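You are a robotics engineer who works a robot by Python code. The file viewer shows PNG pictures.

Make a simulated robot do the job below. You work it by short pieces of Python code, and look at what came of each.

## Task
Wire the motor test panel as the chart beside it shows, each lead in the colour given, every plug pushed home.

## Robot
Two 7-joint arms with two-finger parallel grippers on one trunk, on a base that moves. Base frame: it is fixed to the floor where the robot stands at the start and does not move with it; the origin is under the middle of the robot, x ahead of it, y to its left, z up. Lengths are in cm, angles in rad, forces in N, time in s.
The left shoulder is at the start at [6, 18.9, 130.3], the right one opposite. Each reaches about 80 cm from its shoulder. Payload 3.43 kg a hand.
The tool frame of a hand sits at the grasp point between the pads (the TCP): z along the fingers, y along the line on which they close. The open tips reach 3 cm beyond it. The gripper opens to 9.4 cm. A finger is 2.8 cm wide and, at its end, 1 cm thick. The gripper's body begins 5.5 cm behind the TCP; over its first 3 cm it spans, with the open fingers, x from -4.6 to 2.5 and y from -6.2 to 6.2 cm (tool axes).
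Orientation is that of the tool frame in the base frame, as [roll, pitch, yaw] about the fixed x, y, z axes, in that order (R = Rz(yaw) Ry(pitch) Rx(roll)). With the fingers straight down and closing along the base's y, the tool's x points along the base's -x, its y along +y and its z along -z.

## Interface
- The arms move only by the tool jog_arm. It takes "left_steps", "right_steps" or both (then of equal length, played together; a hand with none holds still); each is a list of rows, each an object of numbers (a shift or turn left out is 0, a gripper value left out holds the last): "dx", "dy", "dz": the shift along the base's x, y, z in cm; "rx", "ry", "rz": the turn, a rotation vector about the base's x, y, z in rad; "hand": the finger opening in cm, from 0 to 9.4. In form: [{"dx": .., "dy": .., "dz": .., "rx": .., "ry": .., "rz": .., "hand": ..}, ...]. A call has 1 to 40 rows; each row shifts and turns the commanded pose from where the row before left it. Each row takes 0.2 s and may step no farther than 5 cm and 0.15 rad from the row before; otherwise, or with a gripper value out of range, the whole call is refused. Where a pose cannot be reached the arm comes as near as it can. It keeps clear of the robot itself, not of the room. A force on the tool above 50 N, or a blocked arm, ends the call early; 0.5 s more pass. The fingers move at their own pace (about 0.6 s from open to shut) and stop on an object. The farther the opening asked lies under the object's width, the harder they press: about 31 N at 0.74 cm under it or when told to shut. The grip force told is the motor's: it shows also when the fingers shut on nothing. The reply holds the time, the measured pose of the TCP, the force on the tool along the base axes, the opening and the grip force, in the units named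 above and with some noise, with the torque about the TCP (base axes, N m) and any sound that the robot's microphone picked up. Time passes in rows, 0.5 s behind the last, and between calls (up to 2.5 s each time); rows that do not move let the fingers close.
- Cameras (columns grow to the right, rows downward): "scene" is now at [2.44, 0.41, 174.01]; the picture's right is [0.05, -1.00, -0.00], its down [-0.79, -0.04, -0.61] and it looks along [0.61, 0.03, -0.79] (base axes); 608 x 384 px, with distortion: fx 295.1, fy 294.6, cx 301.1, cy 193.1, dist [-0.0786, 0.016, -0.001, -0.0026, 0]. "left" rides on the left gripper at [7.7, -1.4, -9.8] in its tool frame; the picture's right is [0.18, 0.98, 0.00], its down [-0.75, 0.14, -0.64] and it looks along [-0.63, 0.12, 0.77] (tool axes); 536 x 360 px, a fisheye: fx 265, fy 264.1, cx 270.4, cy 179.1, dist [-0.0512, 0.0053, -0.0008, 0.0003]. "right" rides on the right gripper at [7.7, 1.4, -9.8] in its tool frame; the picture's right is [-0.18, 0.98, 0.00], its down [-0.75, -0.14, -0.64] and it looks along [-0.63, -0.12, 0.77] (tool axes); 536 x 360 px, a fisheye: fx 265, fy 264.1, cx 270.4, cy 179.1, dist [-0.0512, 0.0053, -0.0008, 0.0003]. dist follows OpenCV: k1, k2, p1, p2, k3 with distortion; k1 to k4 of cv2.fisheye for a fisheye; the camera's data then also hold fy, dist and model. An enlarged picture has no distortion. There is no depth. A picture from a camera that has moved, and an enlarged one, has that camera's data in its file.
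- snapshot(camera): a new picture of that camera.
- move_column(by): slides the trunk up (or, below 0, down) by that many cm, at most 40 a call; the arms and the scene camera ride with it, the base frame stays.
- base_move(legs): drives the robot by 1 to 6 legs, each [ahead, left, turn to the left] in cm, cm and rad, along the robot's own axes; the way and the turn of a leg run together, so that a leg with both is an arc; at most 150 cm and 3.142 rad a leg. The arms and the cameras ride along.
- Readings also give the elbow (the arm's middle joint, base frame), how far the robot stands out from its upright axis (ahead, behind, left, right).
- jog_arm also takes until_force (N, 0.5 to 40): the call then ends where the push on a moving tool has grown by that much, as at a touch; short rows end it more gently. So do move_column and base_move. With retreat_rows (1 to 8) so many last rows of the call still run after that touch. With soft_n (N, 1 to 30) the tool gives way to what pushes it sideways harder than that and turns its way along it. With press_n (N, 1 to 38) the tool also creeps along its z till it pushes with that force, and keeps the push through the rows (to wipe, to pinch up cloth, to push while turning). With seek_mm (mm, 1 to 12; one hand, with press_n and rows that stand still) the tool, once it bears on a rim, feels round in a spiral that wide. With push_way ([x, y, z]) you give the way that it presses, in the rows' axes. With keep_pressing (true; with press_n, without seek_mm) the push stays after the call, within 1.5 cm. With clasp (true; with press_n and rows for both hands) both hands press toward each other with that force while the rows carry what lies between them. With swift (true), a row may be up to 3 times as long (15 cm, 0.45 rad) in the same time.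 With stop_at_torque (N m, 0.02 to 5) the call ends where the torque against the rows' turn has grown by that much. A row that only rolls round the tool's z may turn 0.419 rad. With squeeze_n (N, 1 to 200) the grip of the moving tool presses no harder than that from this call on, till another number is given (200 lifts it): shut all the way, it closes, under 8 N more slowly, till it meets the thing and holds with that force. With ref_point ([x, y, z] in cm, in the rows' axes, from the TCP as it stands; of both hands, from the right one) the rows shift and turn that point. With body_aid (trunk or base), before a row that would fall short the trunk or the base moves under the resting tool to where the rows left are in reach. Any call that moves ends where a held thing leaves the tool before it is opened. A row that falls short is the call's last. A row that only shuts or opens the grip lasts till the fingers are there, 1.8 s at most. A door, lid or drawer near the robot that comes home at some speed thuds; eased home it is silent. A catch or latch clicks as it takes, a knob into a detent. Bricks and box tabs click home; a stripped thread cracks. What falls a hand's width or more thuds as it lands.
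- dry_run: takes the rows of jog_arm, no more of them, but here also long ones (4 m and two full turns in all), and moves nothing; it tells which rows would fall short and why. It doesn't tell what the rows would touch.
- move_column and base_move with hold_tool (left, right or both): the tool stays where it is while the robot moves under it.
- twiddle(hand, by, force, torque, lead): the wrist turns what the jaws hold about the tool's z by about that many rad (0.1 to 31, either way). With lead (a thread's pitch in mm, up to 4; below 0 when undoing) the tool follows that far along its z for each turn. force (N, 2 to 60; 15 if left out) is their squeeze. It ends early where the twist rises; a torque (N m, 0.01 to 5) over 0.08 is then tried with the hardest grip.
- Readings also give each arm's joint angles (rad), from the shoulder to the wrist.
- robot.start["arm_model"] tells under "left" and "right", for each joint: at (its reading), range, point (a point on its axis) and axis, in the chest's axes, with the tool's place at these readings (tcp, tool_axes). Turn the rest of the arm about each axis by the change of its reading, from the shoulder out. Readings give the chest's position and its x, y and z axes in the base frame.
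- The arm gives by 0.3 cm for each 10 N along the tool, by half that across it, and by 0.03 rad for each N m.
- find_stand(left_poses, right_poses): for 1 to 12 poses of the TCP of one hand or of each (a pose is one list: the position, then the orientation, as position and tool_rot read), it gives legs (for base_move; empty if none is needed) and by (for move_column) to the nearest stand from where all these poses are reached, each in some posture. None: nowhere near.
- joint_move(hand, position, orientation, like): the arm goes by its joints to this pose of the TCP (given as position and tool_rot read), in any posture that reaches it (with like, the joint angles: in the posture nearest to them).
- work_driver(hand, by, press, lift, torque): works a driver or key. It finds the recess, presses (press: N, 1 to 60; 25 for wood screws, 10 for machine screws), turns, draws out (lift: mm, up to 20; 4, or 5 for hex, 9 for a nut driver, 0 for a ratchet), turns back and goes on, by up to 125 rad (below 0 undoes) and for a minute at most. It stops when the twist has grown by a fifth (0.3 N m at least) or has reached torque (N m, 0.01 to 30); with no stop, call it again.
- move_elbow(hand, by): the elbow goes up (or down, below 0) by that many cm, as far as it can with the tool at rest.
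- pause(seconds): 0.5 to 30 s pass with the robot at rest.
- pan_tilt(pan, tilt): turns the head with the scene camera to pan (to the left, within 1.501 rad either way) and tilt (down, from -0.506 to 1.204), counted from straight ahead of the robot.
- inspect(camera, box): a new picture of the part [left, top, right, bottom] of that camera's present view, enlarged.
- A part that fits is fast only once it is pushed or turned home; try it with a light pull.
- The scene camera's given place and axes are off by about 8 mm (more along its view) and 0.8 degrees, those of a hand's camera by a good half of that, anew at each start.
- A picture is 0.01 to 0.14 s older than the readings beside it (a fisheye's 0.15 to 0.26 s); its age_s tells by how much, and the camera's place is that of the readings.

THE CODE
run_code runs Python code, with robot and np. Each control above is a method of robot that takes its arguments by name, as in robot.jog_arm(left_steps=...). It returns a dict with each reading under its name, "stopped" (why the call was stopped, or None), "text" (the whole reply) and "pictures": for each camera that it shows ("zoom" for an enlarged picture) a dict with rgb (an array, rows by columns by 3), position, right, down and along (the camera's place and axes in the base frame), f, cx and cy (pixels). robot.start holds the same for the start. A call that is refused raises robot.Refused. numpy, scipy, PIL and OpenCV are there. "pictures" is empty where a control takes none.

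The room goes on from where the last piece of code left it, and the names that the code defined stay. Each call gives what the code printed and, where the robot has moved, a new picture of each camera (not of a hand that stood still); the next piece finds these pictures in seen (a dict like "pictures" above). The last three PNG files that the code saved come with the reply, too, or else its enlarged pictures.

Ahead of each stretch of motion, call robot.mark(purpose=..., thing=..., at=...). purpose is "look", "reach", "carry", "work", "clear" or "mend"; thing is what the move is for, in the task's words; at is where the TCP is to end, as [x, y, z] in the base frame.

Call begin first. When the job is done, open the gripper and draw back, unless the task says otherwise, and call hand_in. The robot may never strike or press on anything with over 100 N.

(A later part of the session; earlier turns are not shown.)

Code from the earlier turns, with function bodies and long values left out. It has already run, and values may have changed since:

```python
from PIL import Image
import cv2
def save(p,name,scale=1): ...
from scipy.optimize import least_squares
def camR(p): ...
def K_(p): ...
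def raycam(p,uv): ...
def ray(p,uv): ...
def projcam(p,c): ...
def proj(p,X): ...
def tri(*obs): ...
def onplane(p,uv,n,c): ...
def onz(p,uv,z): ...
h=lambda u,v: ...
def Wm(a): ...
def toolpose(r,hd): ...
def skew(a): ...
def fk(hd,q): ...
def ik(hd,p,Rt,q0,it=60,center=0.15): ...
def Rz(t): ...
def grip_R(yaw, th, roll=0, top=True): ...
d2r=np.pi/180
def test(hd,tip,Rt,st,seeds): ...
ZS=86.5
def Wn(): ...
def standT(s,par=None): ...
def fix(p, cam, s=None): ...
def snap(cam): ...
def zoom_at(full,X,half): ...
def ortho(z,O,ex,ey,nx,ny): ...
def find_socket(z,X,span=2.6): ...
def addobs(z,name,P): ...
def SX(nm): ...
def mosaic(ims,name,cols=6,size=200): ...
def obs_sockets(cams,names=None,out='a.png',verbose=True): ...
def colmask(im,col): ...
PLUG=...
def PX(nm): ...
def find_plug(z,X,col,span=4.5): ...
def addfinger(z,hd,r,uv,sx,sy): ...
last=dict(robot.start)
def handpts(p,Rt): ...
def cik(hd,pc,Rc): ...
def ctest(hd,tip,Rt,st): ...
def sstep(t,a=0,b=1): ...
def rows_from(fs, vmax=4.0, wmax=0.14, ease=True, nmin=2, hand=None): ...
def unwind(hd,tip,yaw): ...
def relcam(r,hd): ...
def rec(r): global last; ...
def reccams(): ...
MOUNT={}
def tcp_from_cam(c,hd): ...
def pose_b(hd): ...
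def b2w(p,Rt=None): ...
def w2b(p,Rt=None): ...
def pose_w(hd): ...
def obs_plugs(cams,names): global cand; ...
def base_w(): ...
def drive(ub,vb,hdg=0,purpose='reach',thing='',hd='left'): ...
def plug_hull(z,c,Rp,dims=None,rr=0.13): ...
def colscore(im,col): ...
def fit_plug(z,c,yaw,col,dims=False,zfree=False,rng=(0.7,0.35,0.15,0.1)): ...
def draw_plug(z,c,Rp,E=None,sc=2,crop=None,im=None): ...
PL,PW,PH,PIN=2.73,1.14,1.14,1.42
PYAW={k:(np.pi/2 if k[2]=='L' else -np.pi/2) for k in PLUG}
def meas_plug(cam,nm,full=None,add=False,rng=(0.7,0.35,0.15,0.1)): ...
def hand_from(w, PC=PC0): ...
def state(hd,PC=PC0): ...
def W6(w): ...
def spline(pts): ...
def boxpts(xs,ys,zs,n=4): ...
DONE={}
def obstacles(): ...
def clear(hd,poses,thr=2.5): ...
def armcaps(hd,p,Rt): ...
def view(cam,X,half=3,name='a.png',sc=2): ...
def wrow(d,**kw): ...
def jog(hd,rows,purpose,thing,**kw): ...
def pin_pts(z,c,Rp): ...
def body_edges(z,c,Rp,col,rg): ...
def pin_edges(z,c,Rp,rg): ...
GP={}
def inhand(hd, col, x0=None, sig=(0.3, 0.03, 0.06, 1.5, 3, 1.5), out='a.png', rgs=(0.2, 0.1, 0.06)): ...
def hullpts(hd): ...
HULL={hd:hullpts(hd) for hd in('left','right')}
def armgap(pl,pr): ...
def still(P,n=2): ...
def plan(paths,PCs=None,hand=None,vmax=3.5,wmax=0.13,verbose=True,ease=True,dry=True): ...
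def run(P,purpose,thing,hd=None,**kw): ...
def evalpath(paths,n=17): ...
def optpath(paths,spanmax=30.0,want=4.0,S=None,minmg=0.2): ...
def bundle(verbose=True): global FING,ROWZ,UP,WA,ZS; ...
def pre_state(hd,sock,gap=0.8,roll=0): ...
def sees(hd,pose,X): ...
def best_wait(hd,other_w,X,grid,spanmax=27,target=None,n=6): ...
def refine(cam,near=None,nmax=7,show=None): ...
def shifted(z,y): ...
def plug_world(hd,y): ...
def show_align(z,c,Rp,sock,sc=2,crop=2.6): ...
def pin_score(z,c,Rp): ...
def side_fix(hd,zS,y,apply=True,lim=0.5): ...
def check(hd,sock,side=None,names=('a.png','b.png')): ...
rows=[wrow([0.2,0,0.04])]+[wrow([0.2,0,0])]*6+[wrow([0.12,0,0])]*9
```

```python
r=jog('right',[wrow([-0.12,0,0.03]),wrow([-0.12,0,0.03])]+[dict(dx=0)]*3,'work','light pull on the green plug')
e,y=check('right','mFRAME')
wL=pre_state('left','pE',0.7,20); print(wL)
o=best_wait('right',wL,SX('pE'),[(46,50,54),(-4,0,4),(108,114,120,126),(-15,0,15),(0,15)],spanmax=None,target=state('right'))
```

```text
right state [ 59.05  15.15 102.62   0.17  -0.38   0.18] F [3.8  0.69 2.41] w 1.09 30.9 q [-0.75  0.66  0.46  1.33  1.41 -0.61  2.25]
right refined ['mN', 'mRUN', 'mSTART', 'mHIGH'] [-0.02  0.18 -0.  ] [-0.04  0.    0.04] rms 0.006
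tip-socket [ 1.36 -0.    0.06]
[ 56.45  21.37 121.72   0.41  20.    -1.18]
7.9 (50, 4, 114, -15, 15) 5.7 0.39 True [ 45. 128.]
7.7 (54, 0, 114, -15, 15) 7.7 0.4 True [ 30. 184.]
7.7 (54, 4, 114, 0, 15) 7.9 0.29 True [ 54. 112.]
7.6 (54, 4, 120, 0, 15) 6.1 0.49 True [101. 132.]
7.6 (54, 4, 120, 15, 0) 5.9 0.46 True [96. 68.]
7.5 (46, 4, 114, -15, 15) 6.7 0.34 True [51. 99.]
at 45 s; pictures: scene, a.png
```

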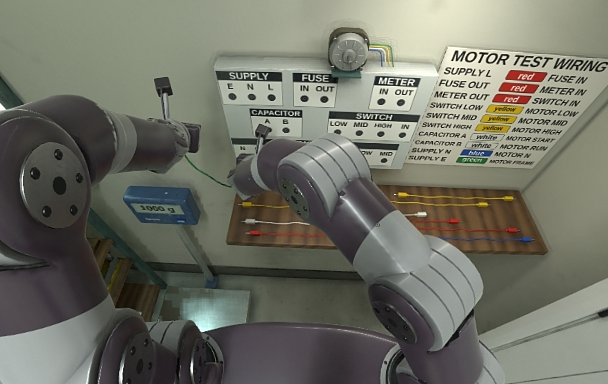

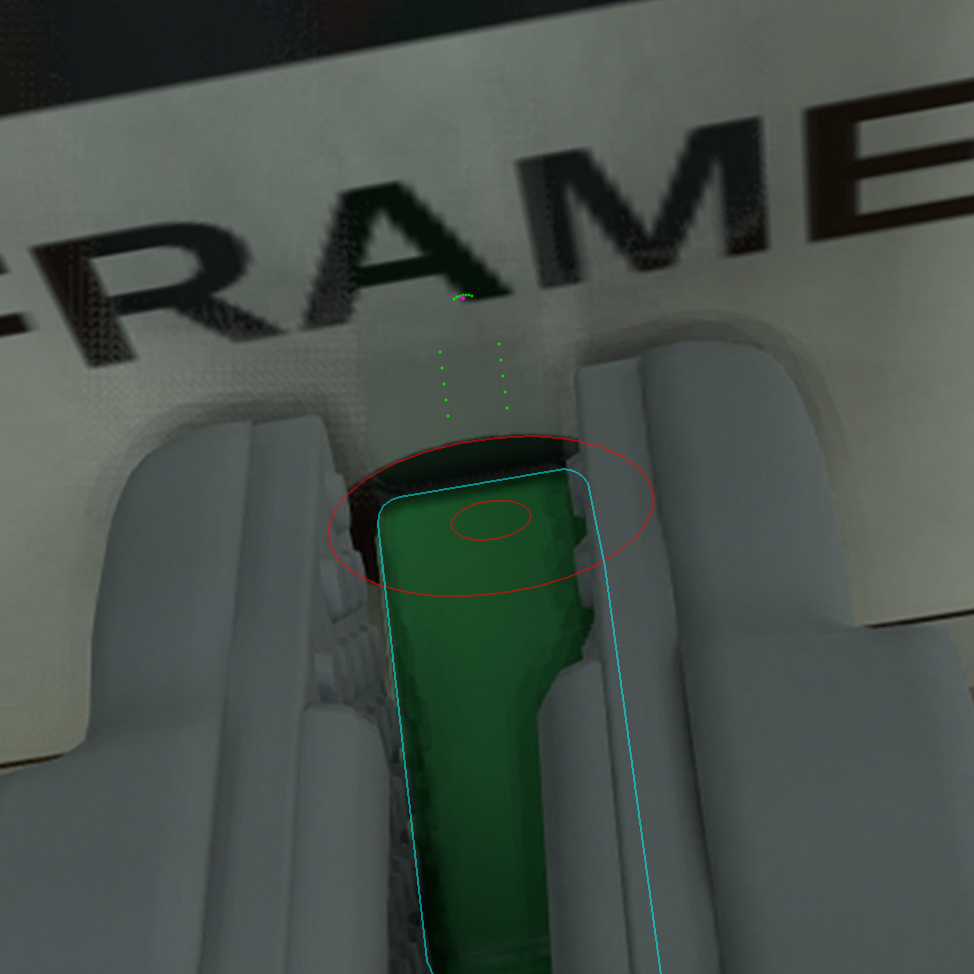

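```python
def release(hd,sock,thing):
    r=jog(hd,[dict(hand=2.2)],'clear',thing); DONE[sock]=GP[hd]['col']; return r
def plan2(paths,**kw):
    # the plug just let go is left out of the clearance test
    return plan(paths,**kw)
def clear(hd,poses,thr=2.5):
    out={}
    for part,P in HULL[hd].items():
        X=np.concatenate([p+P@Rt.T for p,Rt in poses])
        for nm,(lo,hi) in obstacles().items():
            if part=='fing' and nm==JUST.get(hd): continue
            d=np.maximum(np.array(lo)-X,X-np.array(hi)); dd=np.where((d<0).all(1),d.max(1),np.linalg.norm(np.maximum(d,0),axis=1)).min()
            if dd<thr and not(part in('body','fing') and nm=='shelf' and dd>0): out[part+'/'+nm]=round(float(dd),1)
    return out
JUST={'right':'mFRAME'}
s=state('right')
paths={'right':[list(s+[-2.6,0,1.8,0,0,0]),[52,12,108,0,3],[52,4,113,-3,8],[52,2,116,-5,12]],'left':[None,[52,29,119.5,6,17],[52.5,21.5,121.7,0,20],list(wL)]}
P=plan(paths,vmax=3.0)
if P['ok']:
    release('right','mFRAME','green lead')
    P=plan(paths,vmax=3.0,verbose=False)
    r=run(still(P),'carry','green lead to SUPPLY E',hd='left')
    fL,yL=refine('left',SX('pE')); fR,yR=refine('right',SX('pE'))
    c,Rp,tip,_=plug_world('left',yL); print('tip-socket',tip-SX('pE'))
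    zL=shifted(zoom_at(fL,tip,2.6),yL); zR=shifted(zoom_at(fR,tip,2.6),yR); s=side_fix('left',zR,yL,apply=False)
    Image.fromarray(show_align(zL,c,Rp,'pE')).save('a.png'); Image.fromarray(show_align(zR,c,Rp,'pE',sc=3)).save('b.png')
```

```text
clear {'right': {'fing/panel': 0.3}, 'left': {}} gap 4.7 (t 0.17) margins 0.30 0.42 span 23.8 rows 9 every row is in reach
right state [ 58.95  15.1  102.55   0.04  -0.57   0.23] F [-0.03 -0.28  0.64] w 2.22 0.0 q [-0.75  0.66  0.45  1.33  1.41 -0.61  2.24]
left state [ 56.34  21.23 121.62   0.38  20.09  -1.11] F [-0.09  0.24 -0.09] w 1.12 31.2 q [-0.18  0.12  0.06  2.06  1.44 -0.35  1.53]
right state [ 51.84   2.14 115.87  -4.78  12.49  -0.59] F [-0.04  0.03 -0.13] w 2.22 0.1 q [-0.56 -0.08  0.58  1.86  1.28 -0.42  2.45]
left refined ['pE', 'pN', 'pL', 'cA', 'cB', 'fIN', 'mRUN'] [ 0.09  0.17 -0.09] [-0.05 -0.06 -0.01] rms 0.006
right refined ['pE', 'pN', 'pL', 'cA', 'cB', 'fIN', 'mN'] [0.05 0.03 0.13] [-0.08  0.02  0.06] rms 0.006
tip-socket [-0.7   0.01 -0.18]
side view: shift along ray -0.02 ->  [-0.01 -0.    0.02] score 0.69 0.26
at 49 s; pictures: scene, right, left, a.png, b.png
```

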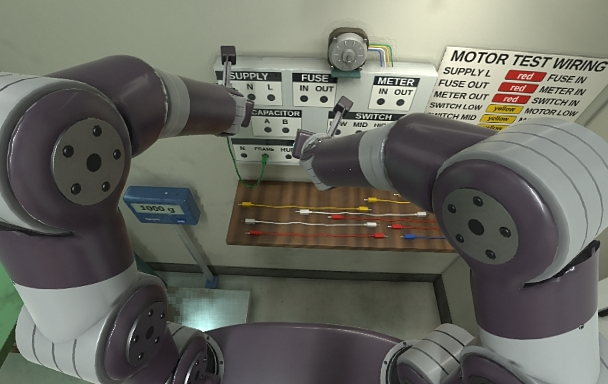

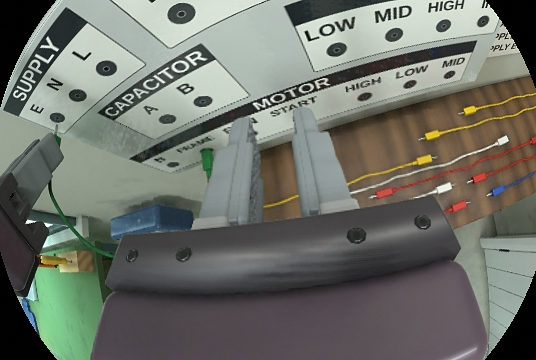

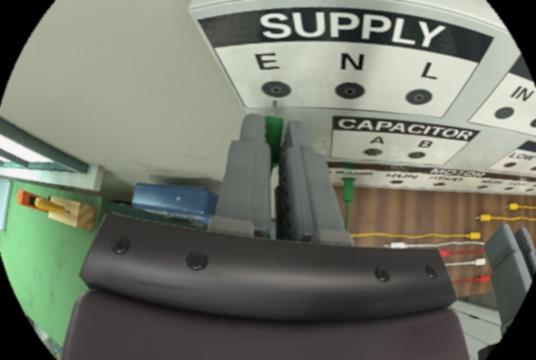

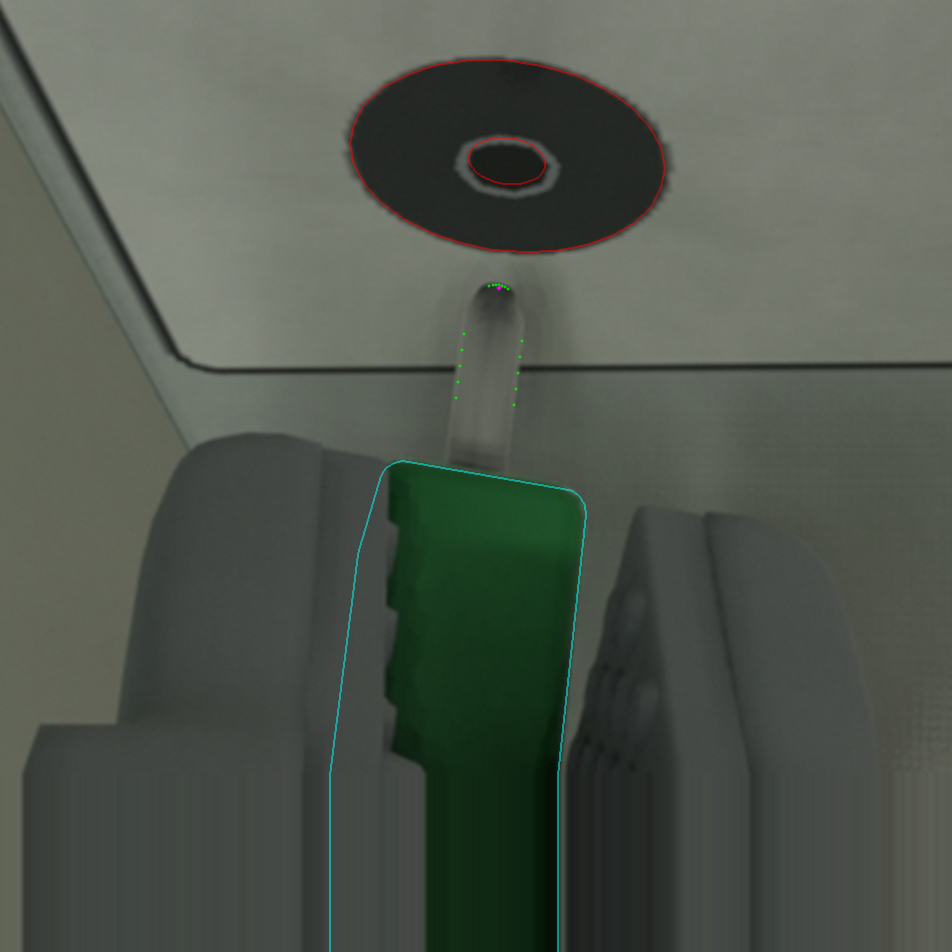

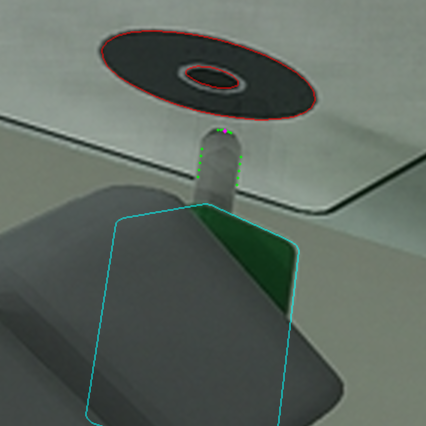

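```python
def depth(hd,sock,out='a.png'):
    f,y=refine(hd,SX(sock),nmax=5); c,Rp,tip,_=plug_world(hd,y); e=tip-SX(sock); print('tip-socket',e)
    if out: z=shifted(zoom_at(f,c+Rp[:,0]*1.3,2.6),y); Image.fromarray(show_align(z,c,Rp,sock,crop=2.2)).save(out)
    return e
def enter(hd,sock,e,thing):
    d=-e[0]; rows=[wrow([0.3*d,-e[1],-e[2]]),wrow([0.4*d,0,0])]; rest=0.3*d+0.75; n=int(np.ceil(rest/0.2)); rows+=[wrow([rest/n,0,0])]*n+[dict(dx=0)]
    r=jog(hd,rows,'work',thing,until_force=8.5); return depth(hd,sock)
def press(hd,sock,thing):
    F=-b2w(np.array(last.get(hd+'_ft_force')))[0]
    r=jog(hd,[wrow([0.2,0,0])]*4+[wrow([0.13,0,0])]*9,'work',thing,until_force=float(np.clip(16.5-F,9,15)))
    return 'snap' in r['text'],r
def tug(hd,sock,thing):
    r=jog(hd,[wrow([-0.22,0,0]),wrow([-0.18,0,0]),wrow([-0.1,0,0])]+[dict(dx=0)]*3,'work','light pull on '+thing); return depth(hd,sock),r
def insert(hd,sock,e,thing):
    e=enter(hd,sock,e,thing)
    if e[0]<0.2: print('NOT ENTERED'); return False
    sn,r=press(hd,sock,thing)
    if not r['stopped'] or not sn: print('NO SNAP/STOP'); depth(hd,sock); return False
    e,r=tug(hd,sock,thing); ok=e[0]>1.2 and 'pop' not in r['text']; print('HOME' if ok else 'NOT HOME'); return ok
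ok=insert('left','pE',tip-SX('pE')+[0,0,0.01],'green plug into SUPPLY E')
```

```text
left state [ 57.73  21.23 121.68   0.28  20.    -1.47] F [-2.34 -0.07 -1.1 ] w 1.12 31.0 q [-0.17  0.17  0.04  2.02  1.5  -0.34  1.46]
left refined ['pN', 'pL', 'cA', 'cB', 'fIN'] [-0.07  0.13  0.02] [-0.01 -0.06 -0.02] rms 0.008
tip-socket [ 0.53 -0.02 -0.03]
left state [ 58.46  21.18 121.64   0.6   20.1   -1.51] F [-6.77 -1.34  0.  ] w 1.12 30.7 q [-0.17  0.21  0.02  1.99  1.55 -0.35  1.41]
STOPPED stopped in row 11 (left hand): the force on the tool changed by as much as was asked; the commanded pose now lies on the row's line, as far along as the tool got
['heard: snap', "stopped in row 11 (left hand): the force on the tool changed by as much as was asked; the commanded pose now lies on the row's line, as far along as the tool got"]
left state [ 58.46  21.13 121.72   0.26  19.99  -1.3 ] F [ 2.95 -2.15 -2.45] w 1.12 31.3 q [-0.16  0.19  0.03  2.    1.51 -0.34  1.44]
left refined ['pN', 'pL', 'cA', 'cB', 'fIN'] [ 0.09  0.23 -0.01] [-0.03 -0.04  0.02] rms 0.006
tip-socket [ 1.41 -0.02 -0.02]
HOME
at 55 s; pictures: scene, left, a.png
```

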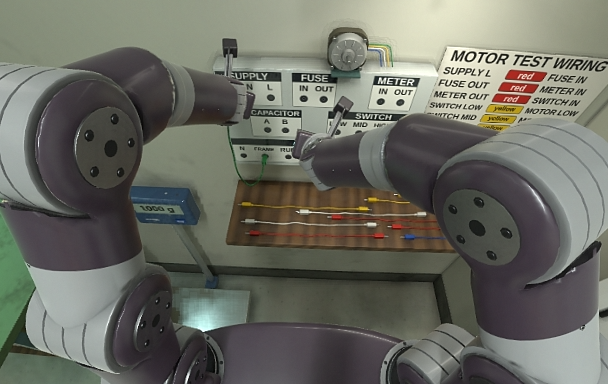

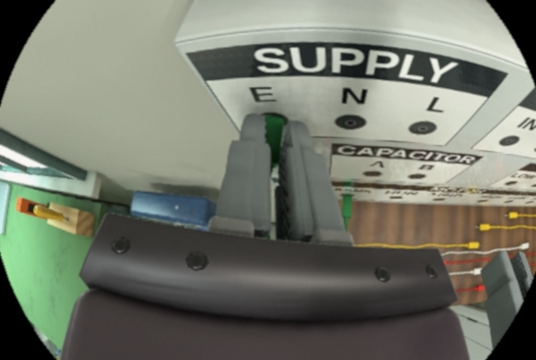

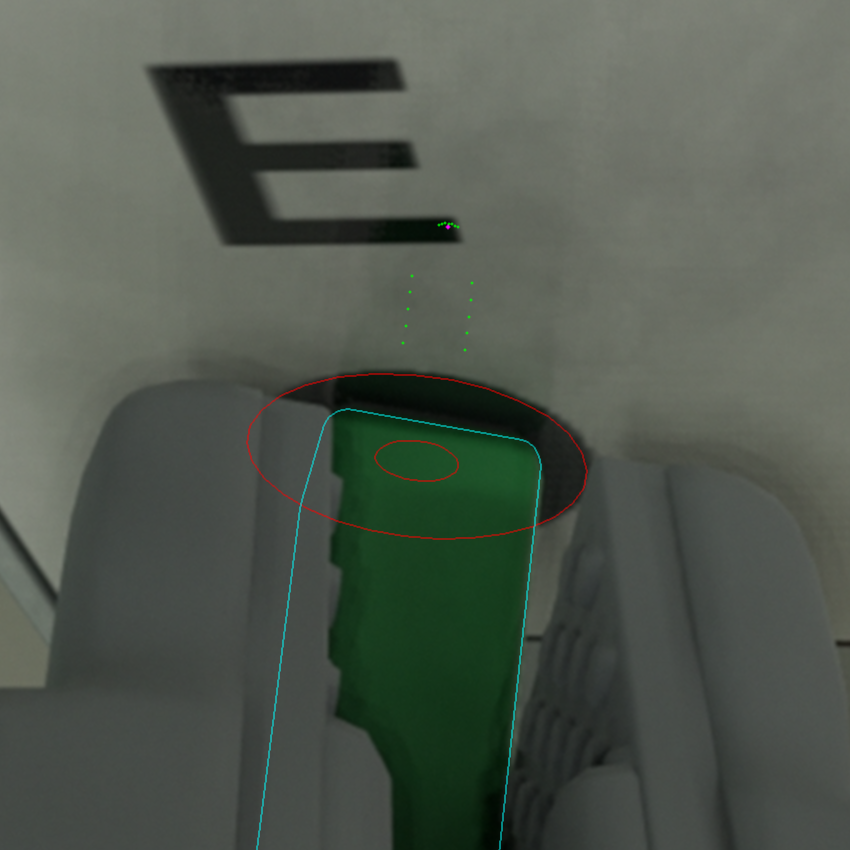

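```python
fS=snap('scene'); fR=snap('right')
zS=zoom_at(fS,[55,18,104],12); save(zS,'a.png',2)
zR=zoom_at(fR,[54,19,108],16); save(zR,'b.png',2)
def survey(names,cams=('scene',),out='c.png'):
    ims=[]
    for cam in cams:
        full=snap(cam)
        for nm in names:
            m=meas_plug(cam,nm,full)
            if m:
                d=m[0]-PX(nm); good=m[2]<0.012 and np.linalg.norm(d)<1.5 and abs(m[1]-PYAW[nm])<0.3
                print(cam,nm,m[0][:2],d[:2],round(m[1]/d2r,1),round(m[2],3),'' if good else 'BAD'); ims.append((cam[0]+' '+nm,m[3]))
                if good: PLUG[nm]=tuple(m[0][:2]); PYAW[nm]=m[1]
    mosaic(ims,out,cols=6,size=170)
survey(['y1L','y1R','w2L','y2L'])
```

```text
scene y1L [54.59 21.9 ] [-0.06 -0.08] 90.5 0.007 
scene y1R [ 54.55 -14.38] [-0.19 -0.1 ] -91.5 0.005 
scene w2L [52.73  3.84] [0.02 0.12] 91.2 0.003 
scene y2L [ 58.23 -17.54] [-0.08  0.01] 90.0 0.007
at 55 s; pictures: a.png, b.png, c.png
```

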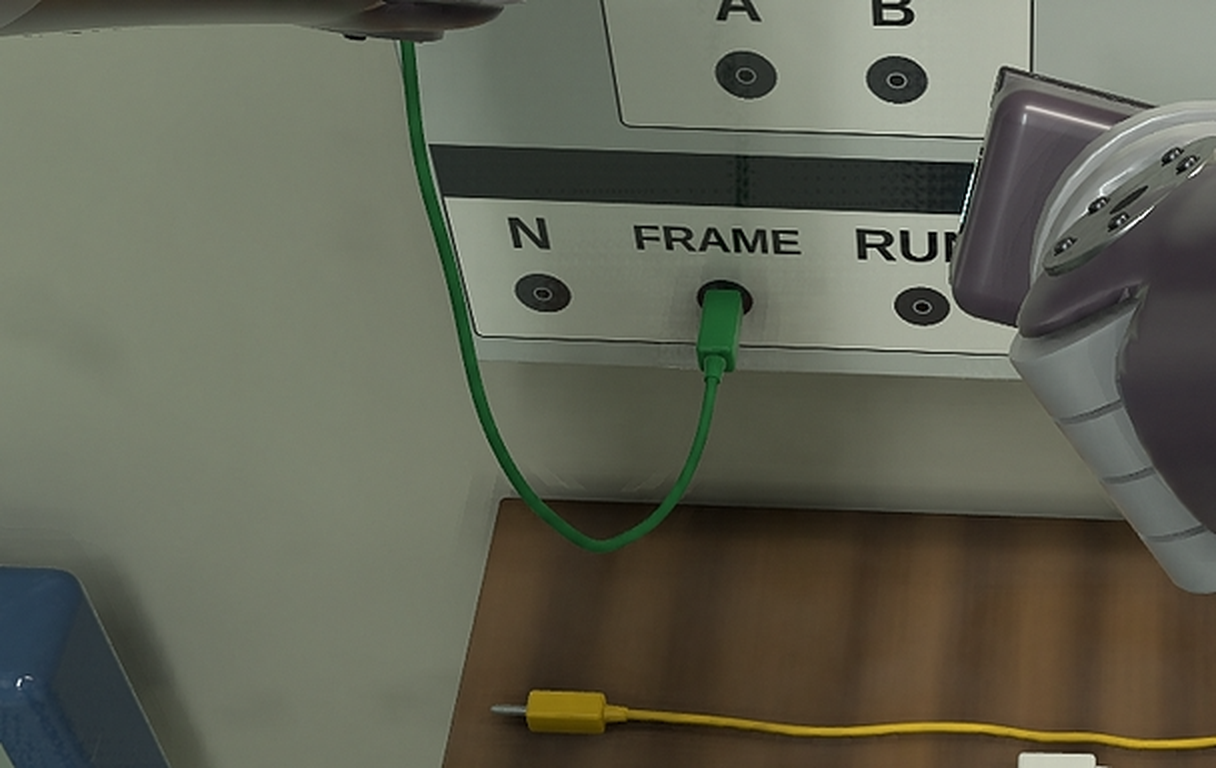

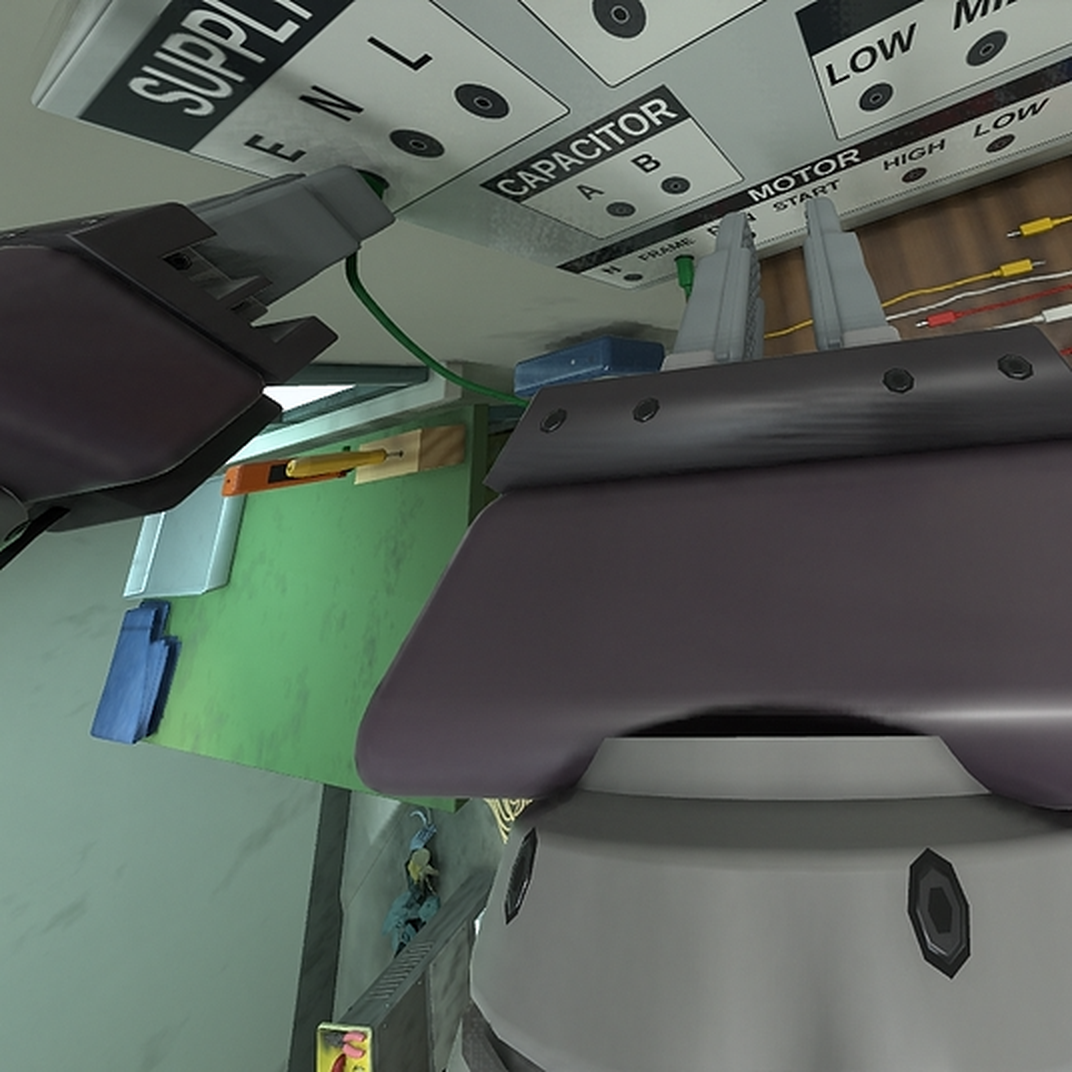

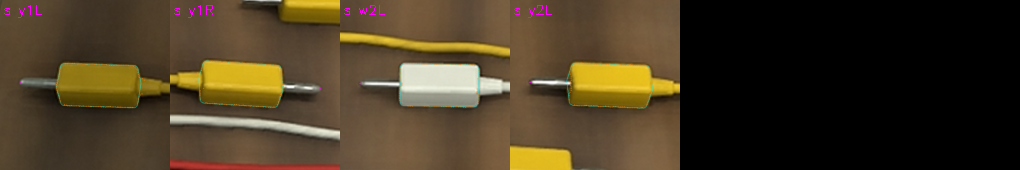

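```python
for uv in [(350,265),(380,320),(450,378),(525,402)]: print(onplane(zR,h(*uv),[0,1,0],21.2))
for uv,vv in [((712,380),15.3),((700,450),15.5),((660,520),16.3),((600,545),17.5),((530,505),19),((478,400),20.2),((430,200),21),((408,50),21.2)]:
    print(uv,[onplane(zS,h(*uv),[1,0,0],u)[1:].round(1) for u in (56,53,50,47)])
def cable_sim(A,B,L=31.4,lg=6.0,n=22,tA=(-1,0,0),tB=(-1,0,0)):
    from scipy.optimize import minimize
    A=np.array(A,float);B=np.array(B,float);tA=np.array(tA,float);tB=np.array(tB,float);ds=L/n
    t=np.linspace(0,1,n+1)[:,None]; X0=A+(B-A)*t+np.sin(np.pi*t)*np.array([-7,0,-5])
    def res(x):
        X=np.r_[[A],x.reshape(-1,3),[B]]; E=np.diff(X,axis=0); l=np.linalg.norm(E,axis=1); Tt=np.r_[[tA],E/l[:,None],[-tB]]
        k=np.diff(Tt,axis=0)/np.sqrt(ds); k[0]*=1.414;k[-1]*=1.414
        return np.r_[k.ravel(),30*(l-ds),np.sqrt(2*ds/lg**3*(X[1:-1,2]-50))]
    s=least_squares(res,X0[1:-1].ravel(),max_nfev=300); return np.r_[[A],s.x.reshape(-1,3),[B]]
bt=lambda s:SX(s)-[3.65,0,0]
im=cv2.resize(zS['rgb'],None,fx=2,fy=2); im2=cv2.resize(zR['rgb'],None,fx=2,fy=2)
for lg,col in [(4,(255,0,0)),(6,(255,255,0)),(9,(0,255,255))]:
    X=cable_sim(bt('pE'),bt('mFRAME'),lg=lg); print(lg,X[:,0].min(),X[:,2].min())
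    cv2.polylines(im,[(proj(zS,X)*2).astype(np.int32)],False,col,1); cv2.polylines(im2,[(proj(zR,X)*2).astype(np.int32)],False,col,1)
Image.fromarray(im).save('a.png'); Image.fromarray(im2[:600,:800]).save('b.png')
```

```text
[ 55.65  21.2  121.79]
[ 53.15  21.2  120.54]
[ 50.38  21.2  117.53]
[ 48.89  21.2  113.47]
(712, 380) [array([ 15.1, 103.4]), array([ 14.5, 106.7]), array([ 13.8, 110.1]), array([ 13.1, 113.4])]
(700, 450) [array([ 15.8, 100. ]), array([ 15.1, 103.5]), array([ 14.4, 107. ]), array([ 13.7, 110.5])]
(660, 520) [array([17.6, 96.2]), array([ 16.8, 100. ]), array([ 15.9, 103.7]), array([ 15.1, 107.5])]
(600, 545) [array([19.8, 94.7]), array([18.9, 98.6]), array([ 17.9, 102.4]), array([ 17. , 106.2])]
(530, 505) [array([21.9, 96.8]), array([ 20.8, 100.5]), array([ 19.8, 104.2]), array([ 18.7, 107.9])]
(478, 400) [array([ 22.8, 102. ]), array([ 21.7, 105.4]), array([ 20.6, 108.9]), array([ 19.5, 112.3])]
(430, 200) [array([ 22.7, 110.8]), array([ 21.6, 113.7]), array([ 20.5, 116.6]), array([ 19.4, 119.5])]
(408, 50) [array([ 22.3, 116.4]), array([ 21.2, 119. ]), array([ 20.1, 121.6]), array([ 19.1, 124.2])]
4 51.511829096833644 100.20236013048053
6 48.06267225978588 102.0603738794534
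9 46.972424423793946 102.45263674744065
at 55 s; pictures: a.png, b.png
```

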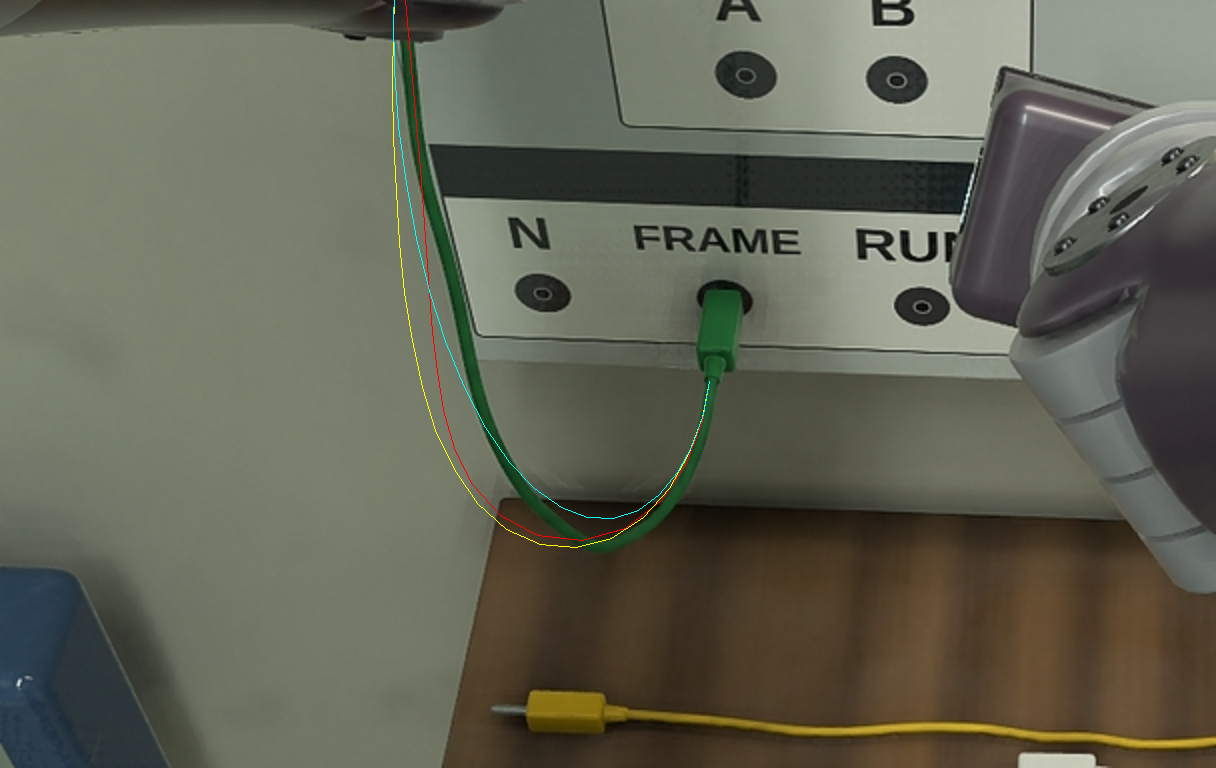

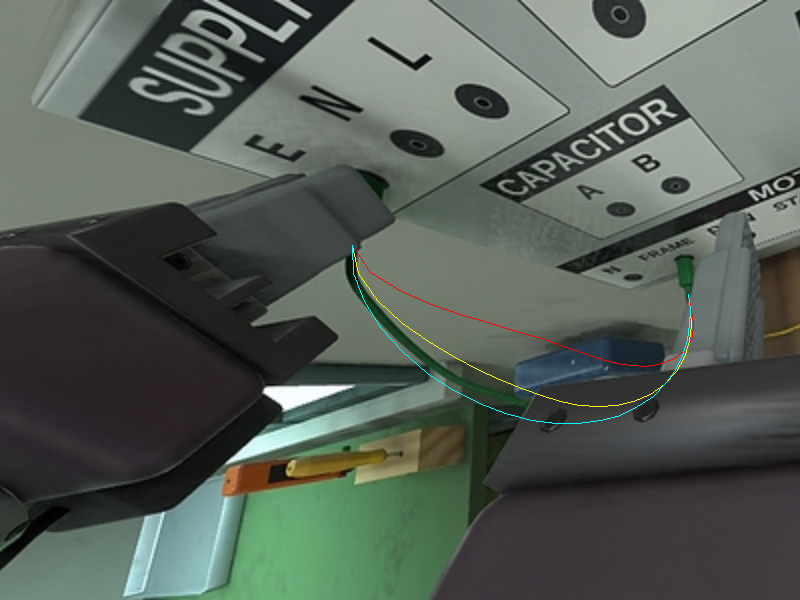

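```python
LOOPS={}
def addloop(a_,b_):
    X=cable_sim(bt(a_),bt(b_),lg=7); t=np.linspace(0,len(X)-1,70); LOOPS[a_+'-'+b_]=np.c_[[np.interp(t,np.arange(len(X)),X[:,i]) for i in range(3)]].T
addloop('pE','mFRAME')
def sdbox(Q,lo,hi):
    d=np.maximum(np.array(lo)-Q,Q-np.array(hi)); return np.where((d<0).all(1),d.max(1),np.linalg.norm(np.maximum(d,0),axis=1))
def loopdist(hd,pose,X):
    p,Rt=pose; Q=(X-p)@Rt; Qc=(Q-MOUNT[hd][0])@MOUNT[hd][1]
    return dict(f=sdbox(Q,[-1.4,-2.4,-5.5],[1.4,2.4,3]).min(),b=sdbox(Q,[-4.6,-5.1,-13],[2.5,5.1,-5.5]).min(),c=sdbox(Qc,[-1.6,-1.6,-3],[1.6,1.6,.3]).min(),w=(np.linalg.norm(Q-[0,0,-19],axis=1)-5).min())
def loops_along(hd,path,s0=None,n=16):
    sp=spline([state(hd) if s0 is None else s0]+[state(hd) if w is None else w for w in path])
    for nm,X in LOOPS.items():
        o=[]
        for t in np.linspace(0,1,n):
            d=loopdist(hd,hand_from(sp(t)),X); k=min(d,key=d.get); o.append(f'{k}{d[k]:.1f}' if d[k]<1.5 else '.')
        if set(o)!={'.'}: print(hd,nm,' '.join(o))
def D3(y): return np.array([np.cos(y),np.sin(y),0])
JUST={'left':'pE'}
s=state('left'); c=PX('y1L'); dr=D3(PYAW['y1L'])
paths={'left':[list(s+[-3,0,2,0,0,0]),[44,21,123,15,16],[42,19,108,45,8],[44,14,93,72,0],[53.5,14,89,80],[*(c-2.2*dr+[0,0,1.7]),80]],
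       'right':[[50,-4,114,-15,8],[49,-14,106,-35,4],[51,-20,99,-45,0]]}
P=plan(paths,vmax=4.0); loops_along('left',paths['left'])
```

```text
clear {'left': {'body/panel': 2.5, 'fing/panel': 0.9}, 'right': {}} gap -3.5 (t 0.62) margins 0.25 0.33 span 37.7 rows 16 left hand would fall short: row 8, 9, 10, 11, 12 (row 8: the arm would meet the other arm; short by 3.2 cm and 0.105 rad; another posture of the arm reaches the last pose; with body_aid the robot looks for a place from which the rows are in reach)
left pE-mFRAME f0.4 f1.0 . . . . . . . . . . . . . c0.3
at 55 s; pictures: scene
```

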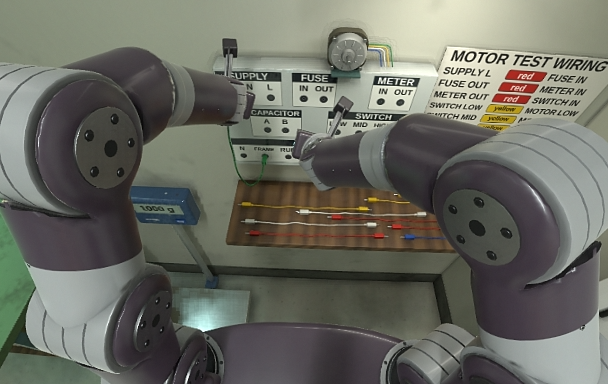

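```python
paths={'left':[list(s+[-3,0,2,0,0,0]),[44.5,22,123,12,16],[43,21,108,38,8],[45,18,93,68,0],[53.5,16,89,80],[*(c-2.2*dr+[0,0,1.7]),80]],
       'right':[[50,-8,114,-12,10],[50,-22,106,-28,8],[51,-25,101,-36,5],[51,-25,100,-38,5]]}
P=plan(paths,vmax=4.0); loops_along('left',paths['left'])
if P['ok']:
    release('left','pE','green lead')
    P=plan(paths,vmax=4.0,verbose=False)
    r=run(still(P),'reach','yellow lead',hd='left')
    m=meas_plug('left','y1L'); print(m[:3]); z=view('left',PX('y1L'),4)
```

```text
clear {'left': {'body/panel': 2.5, 'fing/panel': 0.9}, 'right': {}} gap 7.1 (t 0.83) margins 0.21 0.11 span 43.0 rows 15 every row is in reach
left pE-mFRAME f0.4 f0.9 . . . . . . f1.4 . . . . . . c0.3
left state [ 58.5   21.19 121.74   0.31  19.9   -1.4 ] F [-0.5  -0.    0.09] w 2.18 0.1 q [-0.16  0.2   0.03  2.    1.53 -0.34  1.43]
left state [54.46 19.94 88.25 79.95  0.32  0.17] F [0.34 0.01 0.17] w 2.18 0.0 q [-0.43  1.21  0.24  1.1   2.13 -1.21  2.52]
right state [ 50.99 -25.1   99.86 -37.78   4.88  -0.03] F [-0.15 -0.31  0.18] w 2.22 0.1 q [-0.06  0.1   0.99  1.75  0.83 -0.74  2.98]
(array([54.63, 21.81, 86.52]), np.float64(1.58612628504357), np.float64(0.010880288723631157))
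at 62 s; pictures: scene, right, left, a.png
```

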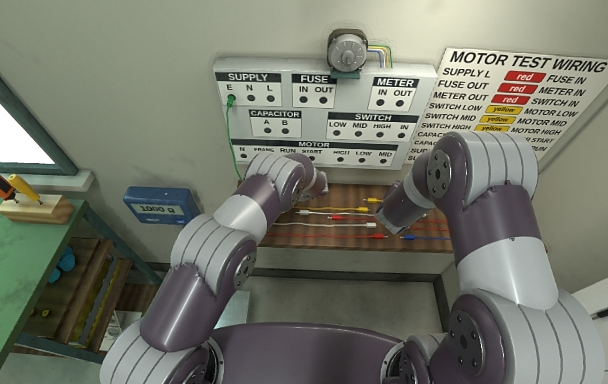

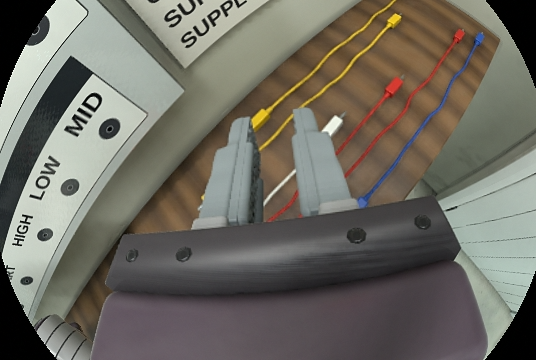

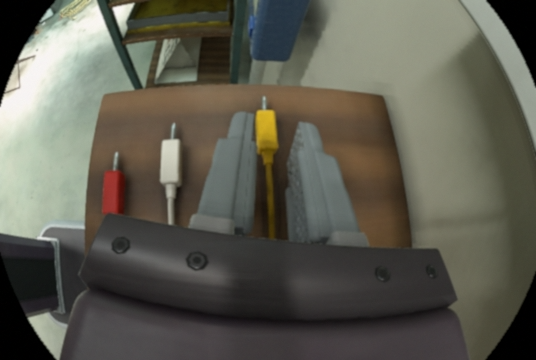

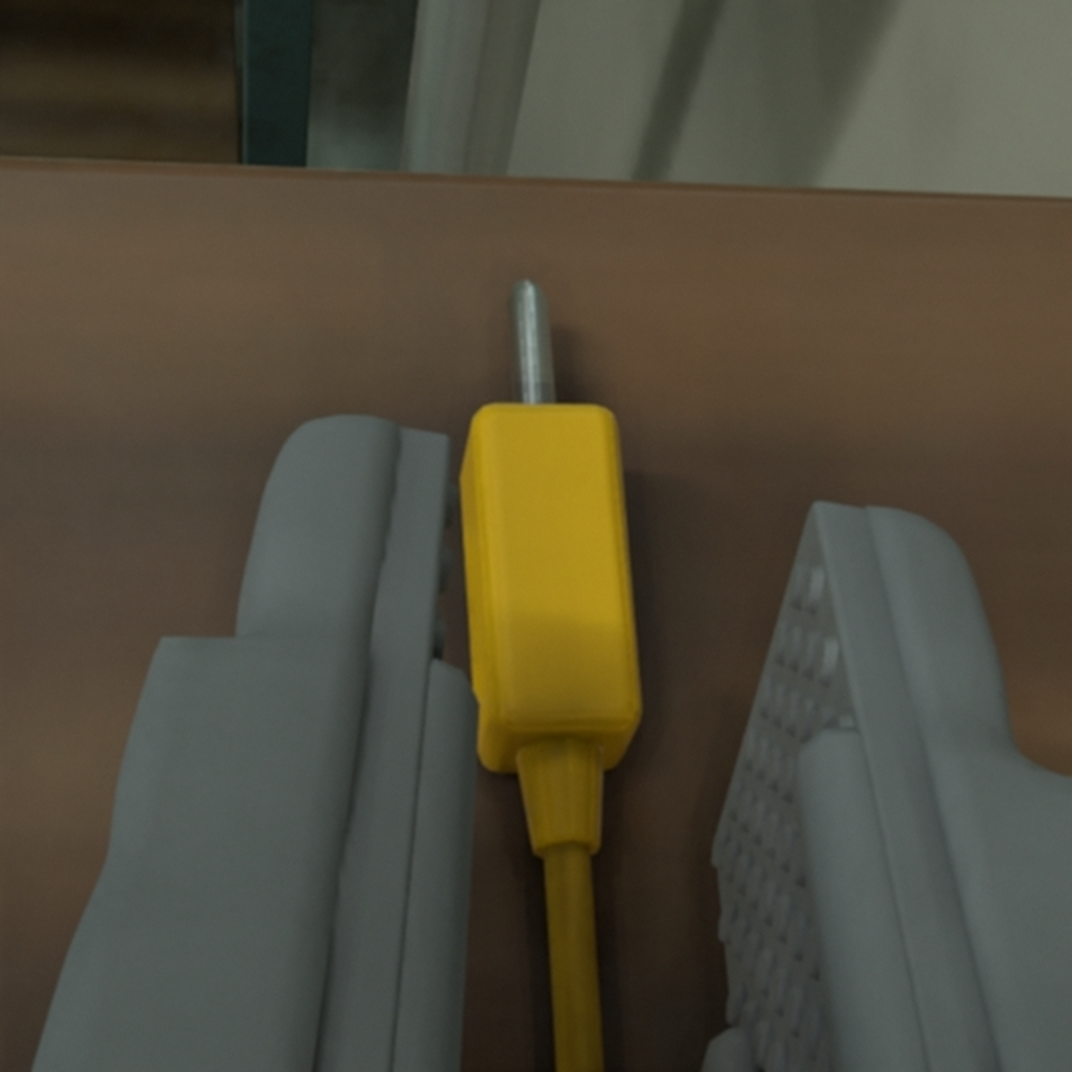

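```python
def locate(hd,nm):
    z=view(hd,PX(nm),3,None); o=fit_plug(z,PX(nm),PYAW[nm],nm[0]); o2=fit_plug(z,o[0],o[1],nm[0],zfree=True,rng=(0.08,0.06,0.06))
    k=0.5 if abs(o2[0][2]-o[0][2])<0.35 and o2[3]<0.01 else 0
    c=o[0]+k*(o2[0]-o[0]); print(nm,'fixed',o[0],round(o[1]/d2r,1),round(o[3],3),'free',o2[0],round(o2[3],3))
    PLUG[nm]=tuple(c[:2]); PYAW[nm]=o[1]; return c,o[1],draw_plug(z,o[0],Rz(o[1]),o[4],crop=3)
def grasp(hd,nm,yw,thing,dz=0.03,side=0.0,loc=None):
    c,yaw,im=loc or locate(hd,nm); off=abs(yw-yaw/d2r); dr=D3(yaw); c=c+np.clip((off-6)*0.02,0,0.2)*dr+[side,0,dz]
    P=plan({hd:[[*(c-0.15*dr+[0,0,0.9]),yw],[*c,yw]]},vmax=1.3,dry=False)
    assert P['ok']
    P['rows'][hd+'_steps']+=[dict(dx=0)]*2
    r=run(P,'reach',thing)
    F=np.array(r.get(hd+'_mean force'))
    if np.linalg.norm(F)>6: print('FORCE'); return
    r=jog(hd,[dict(hand=0.0),dict(dx=0),dict(dx=0)],'reach',thing)
    return inhand(hd,nm[0],x0=[0.1,0,-dz,0,0,0],rgs=(0.5,0.3,0.15,0.08,0.06))
_=grasp('left','y1L',80,'yellow lead')
```

```text
y1L fixed [54.63 21.81 86.52] 90.9 0.011 free [54.58 21.66 86.79] 0.005
clear {'left': {}} gap 11.6 (t 0.00) margins 0.59 0.20 span 45.5 rows 4 every row
left state [54.58 21.7  86.68 80.13 -0.05  0.35] F [ 0.11 -0.07 -0.33] w 2.18 0.0 q [-0.4   1.22  0.26  1.1   2.09 -1.18  2.55]
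left state [54.57 21.73 86.7  80.13  0.02  0.37] F [0.15 0.08 0.04] w 1.08 31.5 q [-0.4   1.22  0.26  1.1   2.09 -1.18  2.55]
left in hand [-0.06  0.01 -0.04  0.    0.46 -0.75] tip off [-0.06 -0.02 -0.02]
at 64 s; pictures: scene, left, a.png
```

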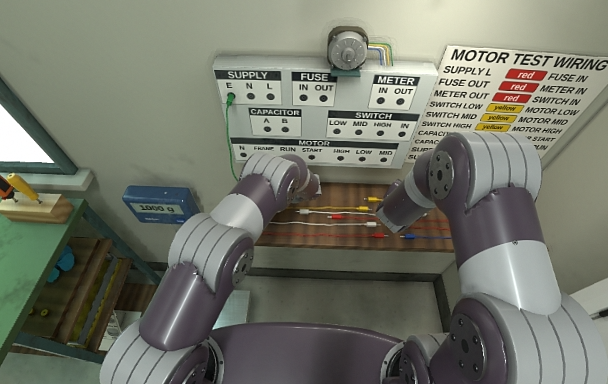

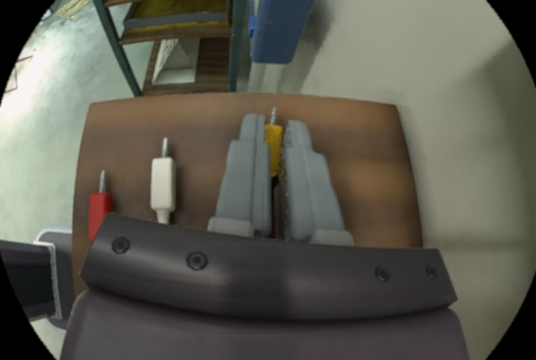

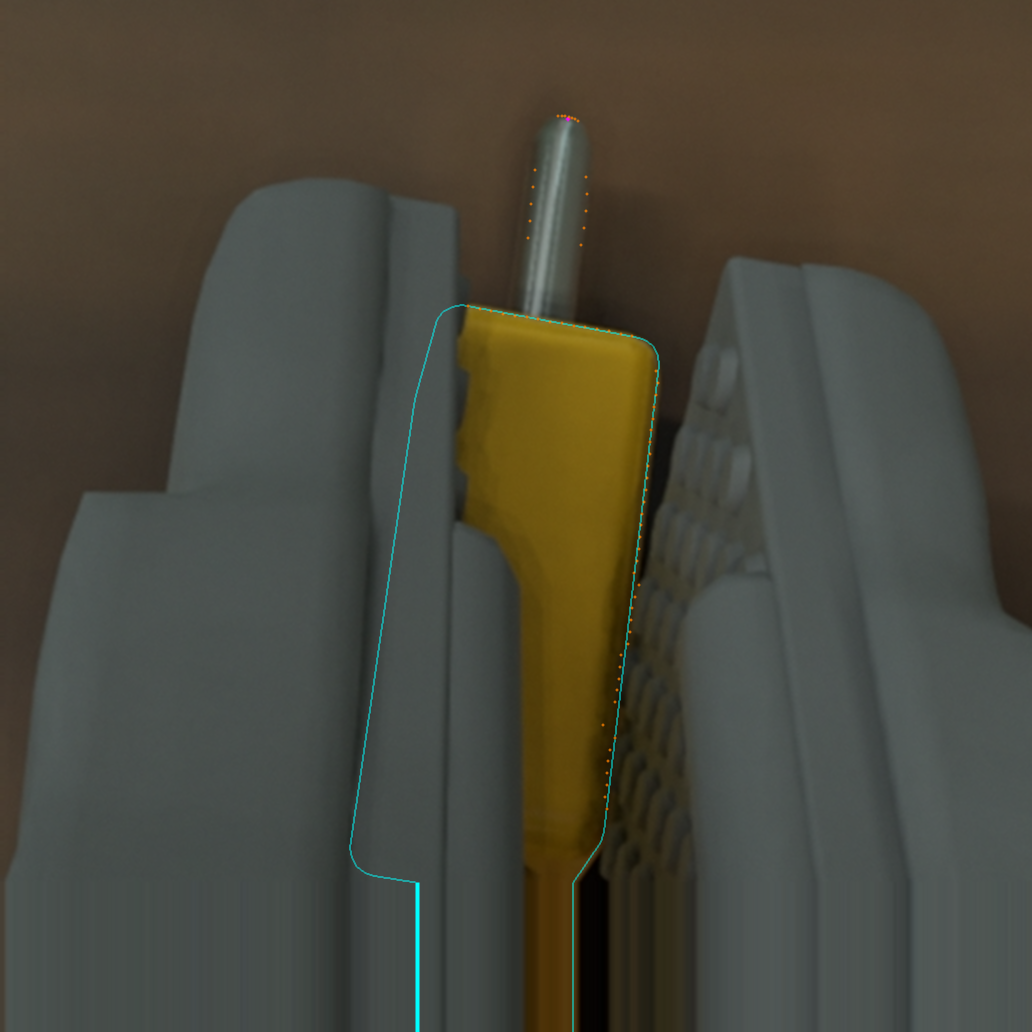

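```python
def locate(hd,nm):
    z=view(hd,PX(nm),3,None); o=fit_plug(z,PX(nm),PYAW[nm],nm[0]); print(nm,o[0],'moved',(o[0]-PX(nm))[:2],round(o[1]/d2r,1),round(o[3],3))
    im=draw_plug(z,o[0],Rz(o[1]),o[4],crop=3.5)
    if o[3]<0.02: PLUG[nm]=tuple(o[0][:2]); PYAW[nm]=o[1]
    return o[0],o[1],im
def grasp(hd,nm,yw,thing,dz=0.03,side=0.0,loc=None):
    c,yaw,im=loc or locate(hd,nm); off=abs(yw-yaw/d2r); dr=D3(yaw); c=c+np.clip((off-10)*0.02,0,0.15)*dr+[side,0,dz]
    P=plan({hd:[[*(c-0.1*dr+[0,0,0.9]),yw],[*c,yw]]},vmax=1.3,dry=False)
    assert P['ok']
    P['rows'][hd+'_steps']+=[dict(dx=0)]*2
    r=run(P,'reach',thing)
    F=np.array(r.get(hd+'_mean force'))
    if np.linalg.norm(F)>7: print('FORCE'); return
    z1_=state(hd)[2]
    r=jog(hd,[dict(hand=0.0),dict(dx=0),dict(dx=0)],'reach',thing)
    return inhand(hd,nm[0],x0=[0.1,0,ZS+PH/2-(z1_+state(hd)[2])/2,0,0,0],rgs=(0.5,0.3,0.15,0.08,0.06))
_=inhand('left','y',x0=[0,0,-0.16,0,0,0],out=None)
survey(['y1R'],out=None) if False else None
m=meas_plug('scene','y1R'); print(m[:3]); cR=PX('y1R'); drR=D3(PYAW['y1R'])
paths={'left':[[54.3,20.5,89.3,78],[51.5,18,90.5,50],[50,17,90.5,24]],
       'right':[None,[52,-22,95,-58],[54,-17,91,-76],[*(cR-0.3*drR+[0.2,0,2.2]),-82]]}
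P=plan(paths,vmax=3.0,wmax=0.12,hand={'right':(0.1,2.1)}); loops_along('left',paths['left'])
if P['ok']:
    r=run(still(P),'reach','yellow lead',hd='right')
    loc=locate('right','y1R'); Image.fromarray(loc[2]).save('a.png')
```

```text
left in hand [-0.   -0.   -0.16  0.14  0.8  -0.77] tip off [-0.   -0.04 -0.12]
(array([ 54.52, -14.37,  86.52]), np.float64(-1.5989061493368264), np.float64(0.004658893032762738))
clear {'left': {}, 'right': {'body/panel': 1.9}} gap -2.0 (t 0.62) margins 0.18 0.20 span 45.4 rows 11 right hand would fall short: row 5, 6 (row 5: the arm would meet the other arm; short by 1.4 cm and 0.07 rad; the last pose is in reach with the trunk moved by -15.0 cm; with body_aid the robot looks for a place from which the rows are in reach)
left pE-mFRAME c-1.2 c-1.0 c-0.6 c-0.3 c0.0 c0.4 c0.8 c1.1 c1.4 . . . . . . .
at 64 s; pictures: scene, 731_zoom.png, 733_zoom.png
```

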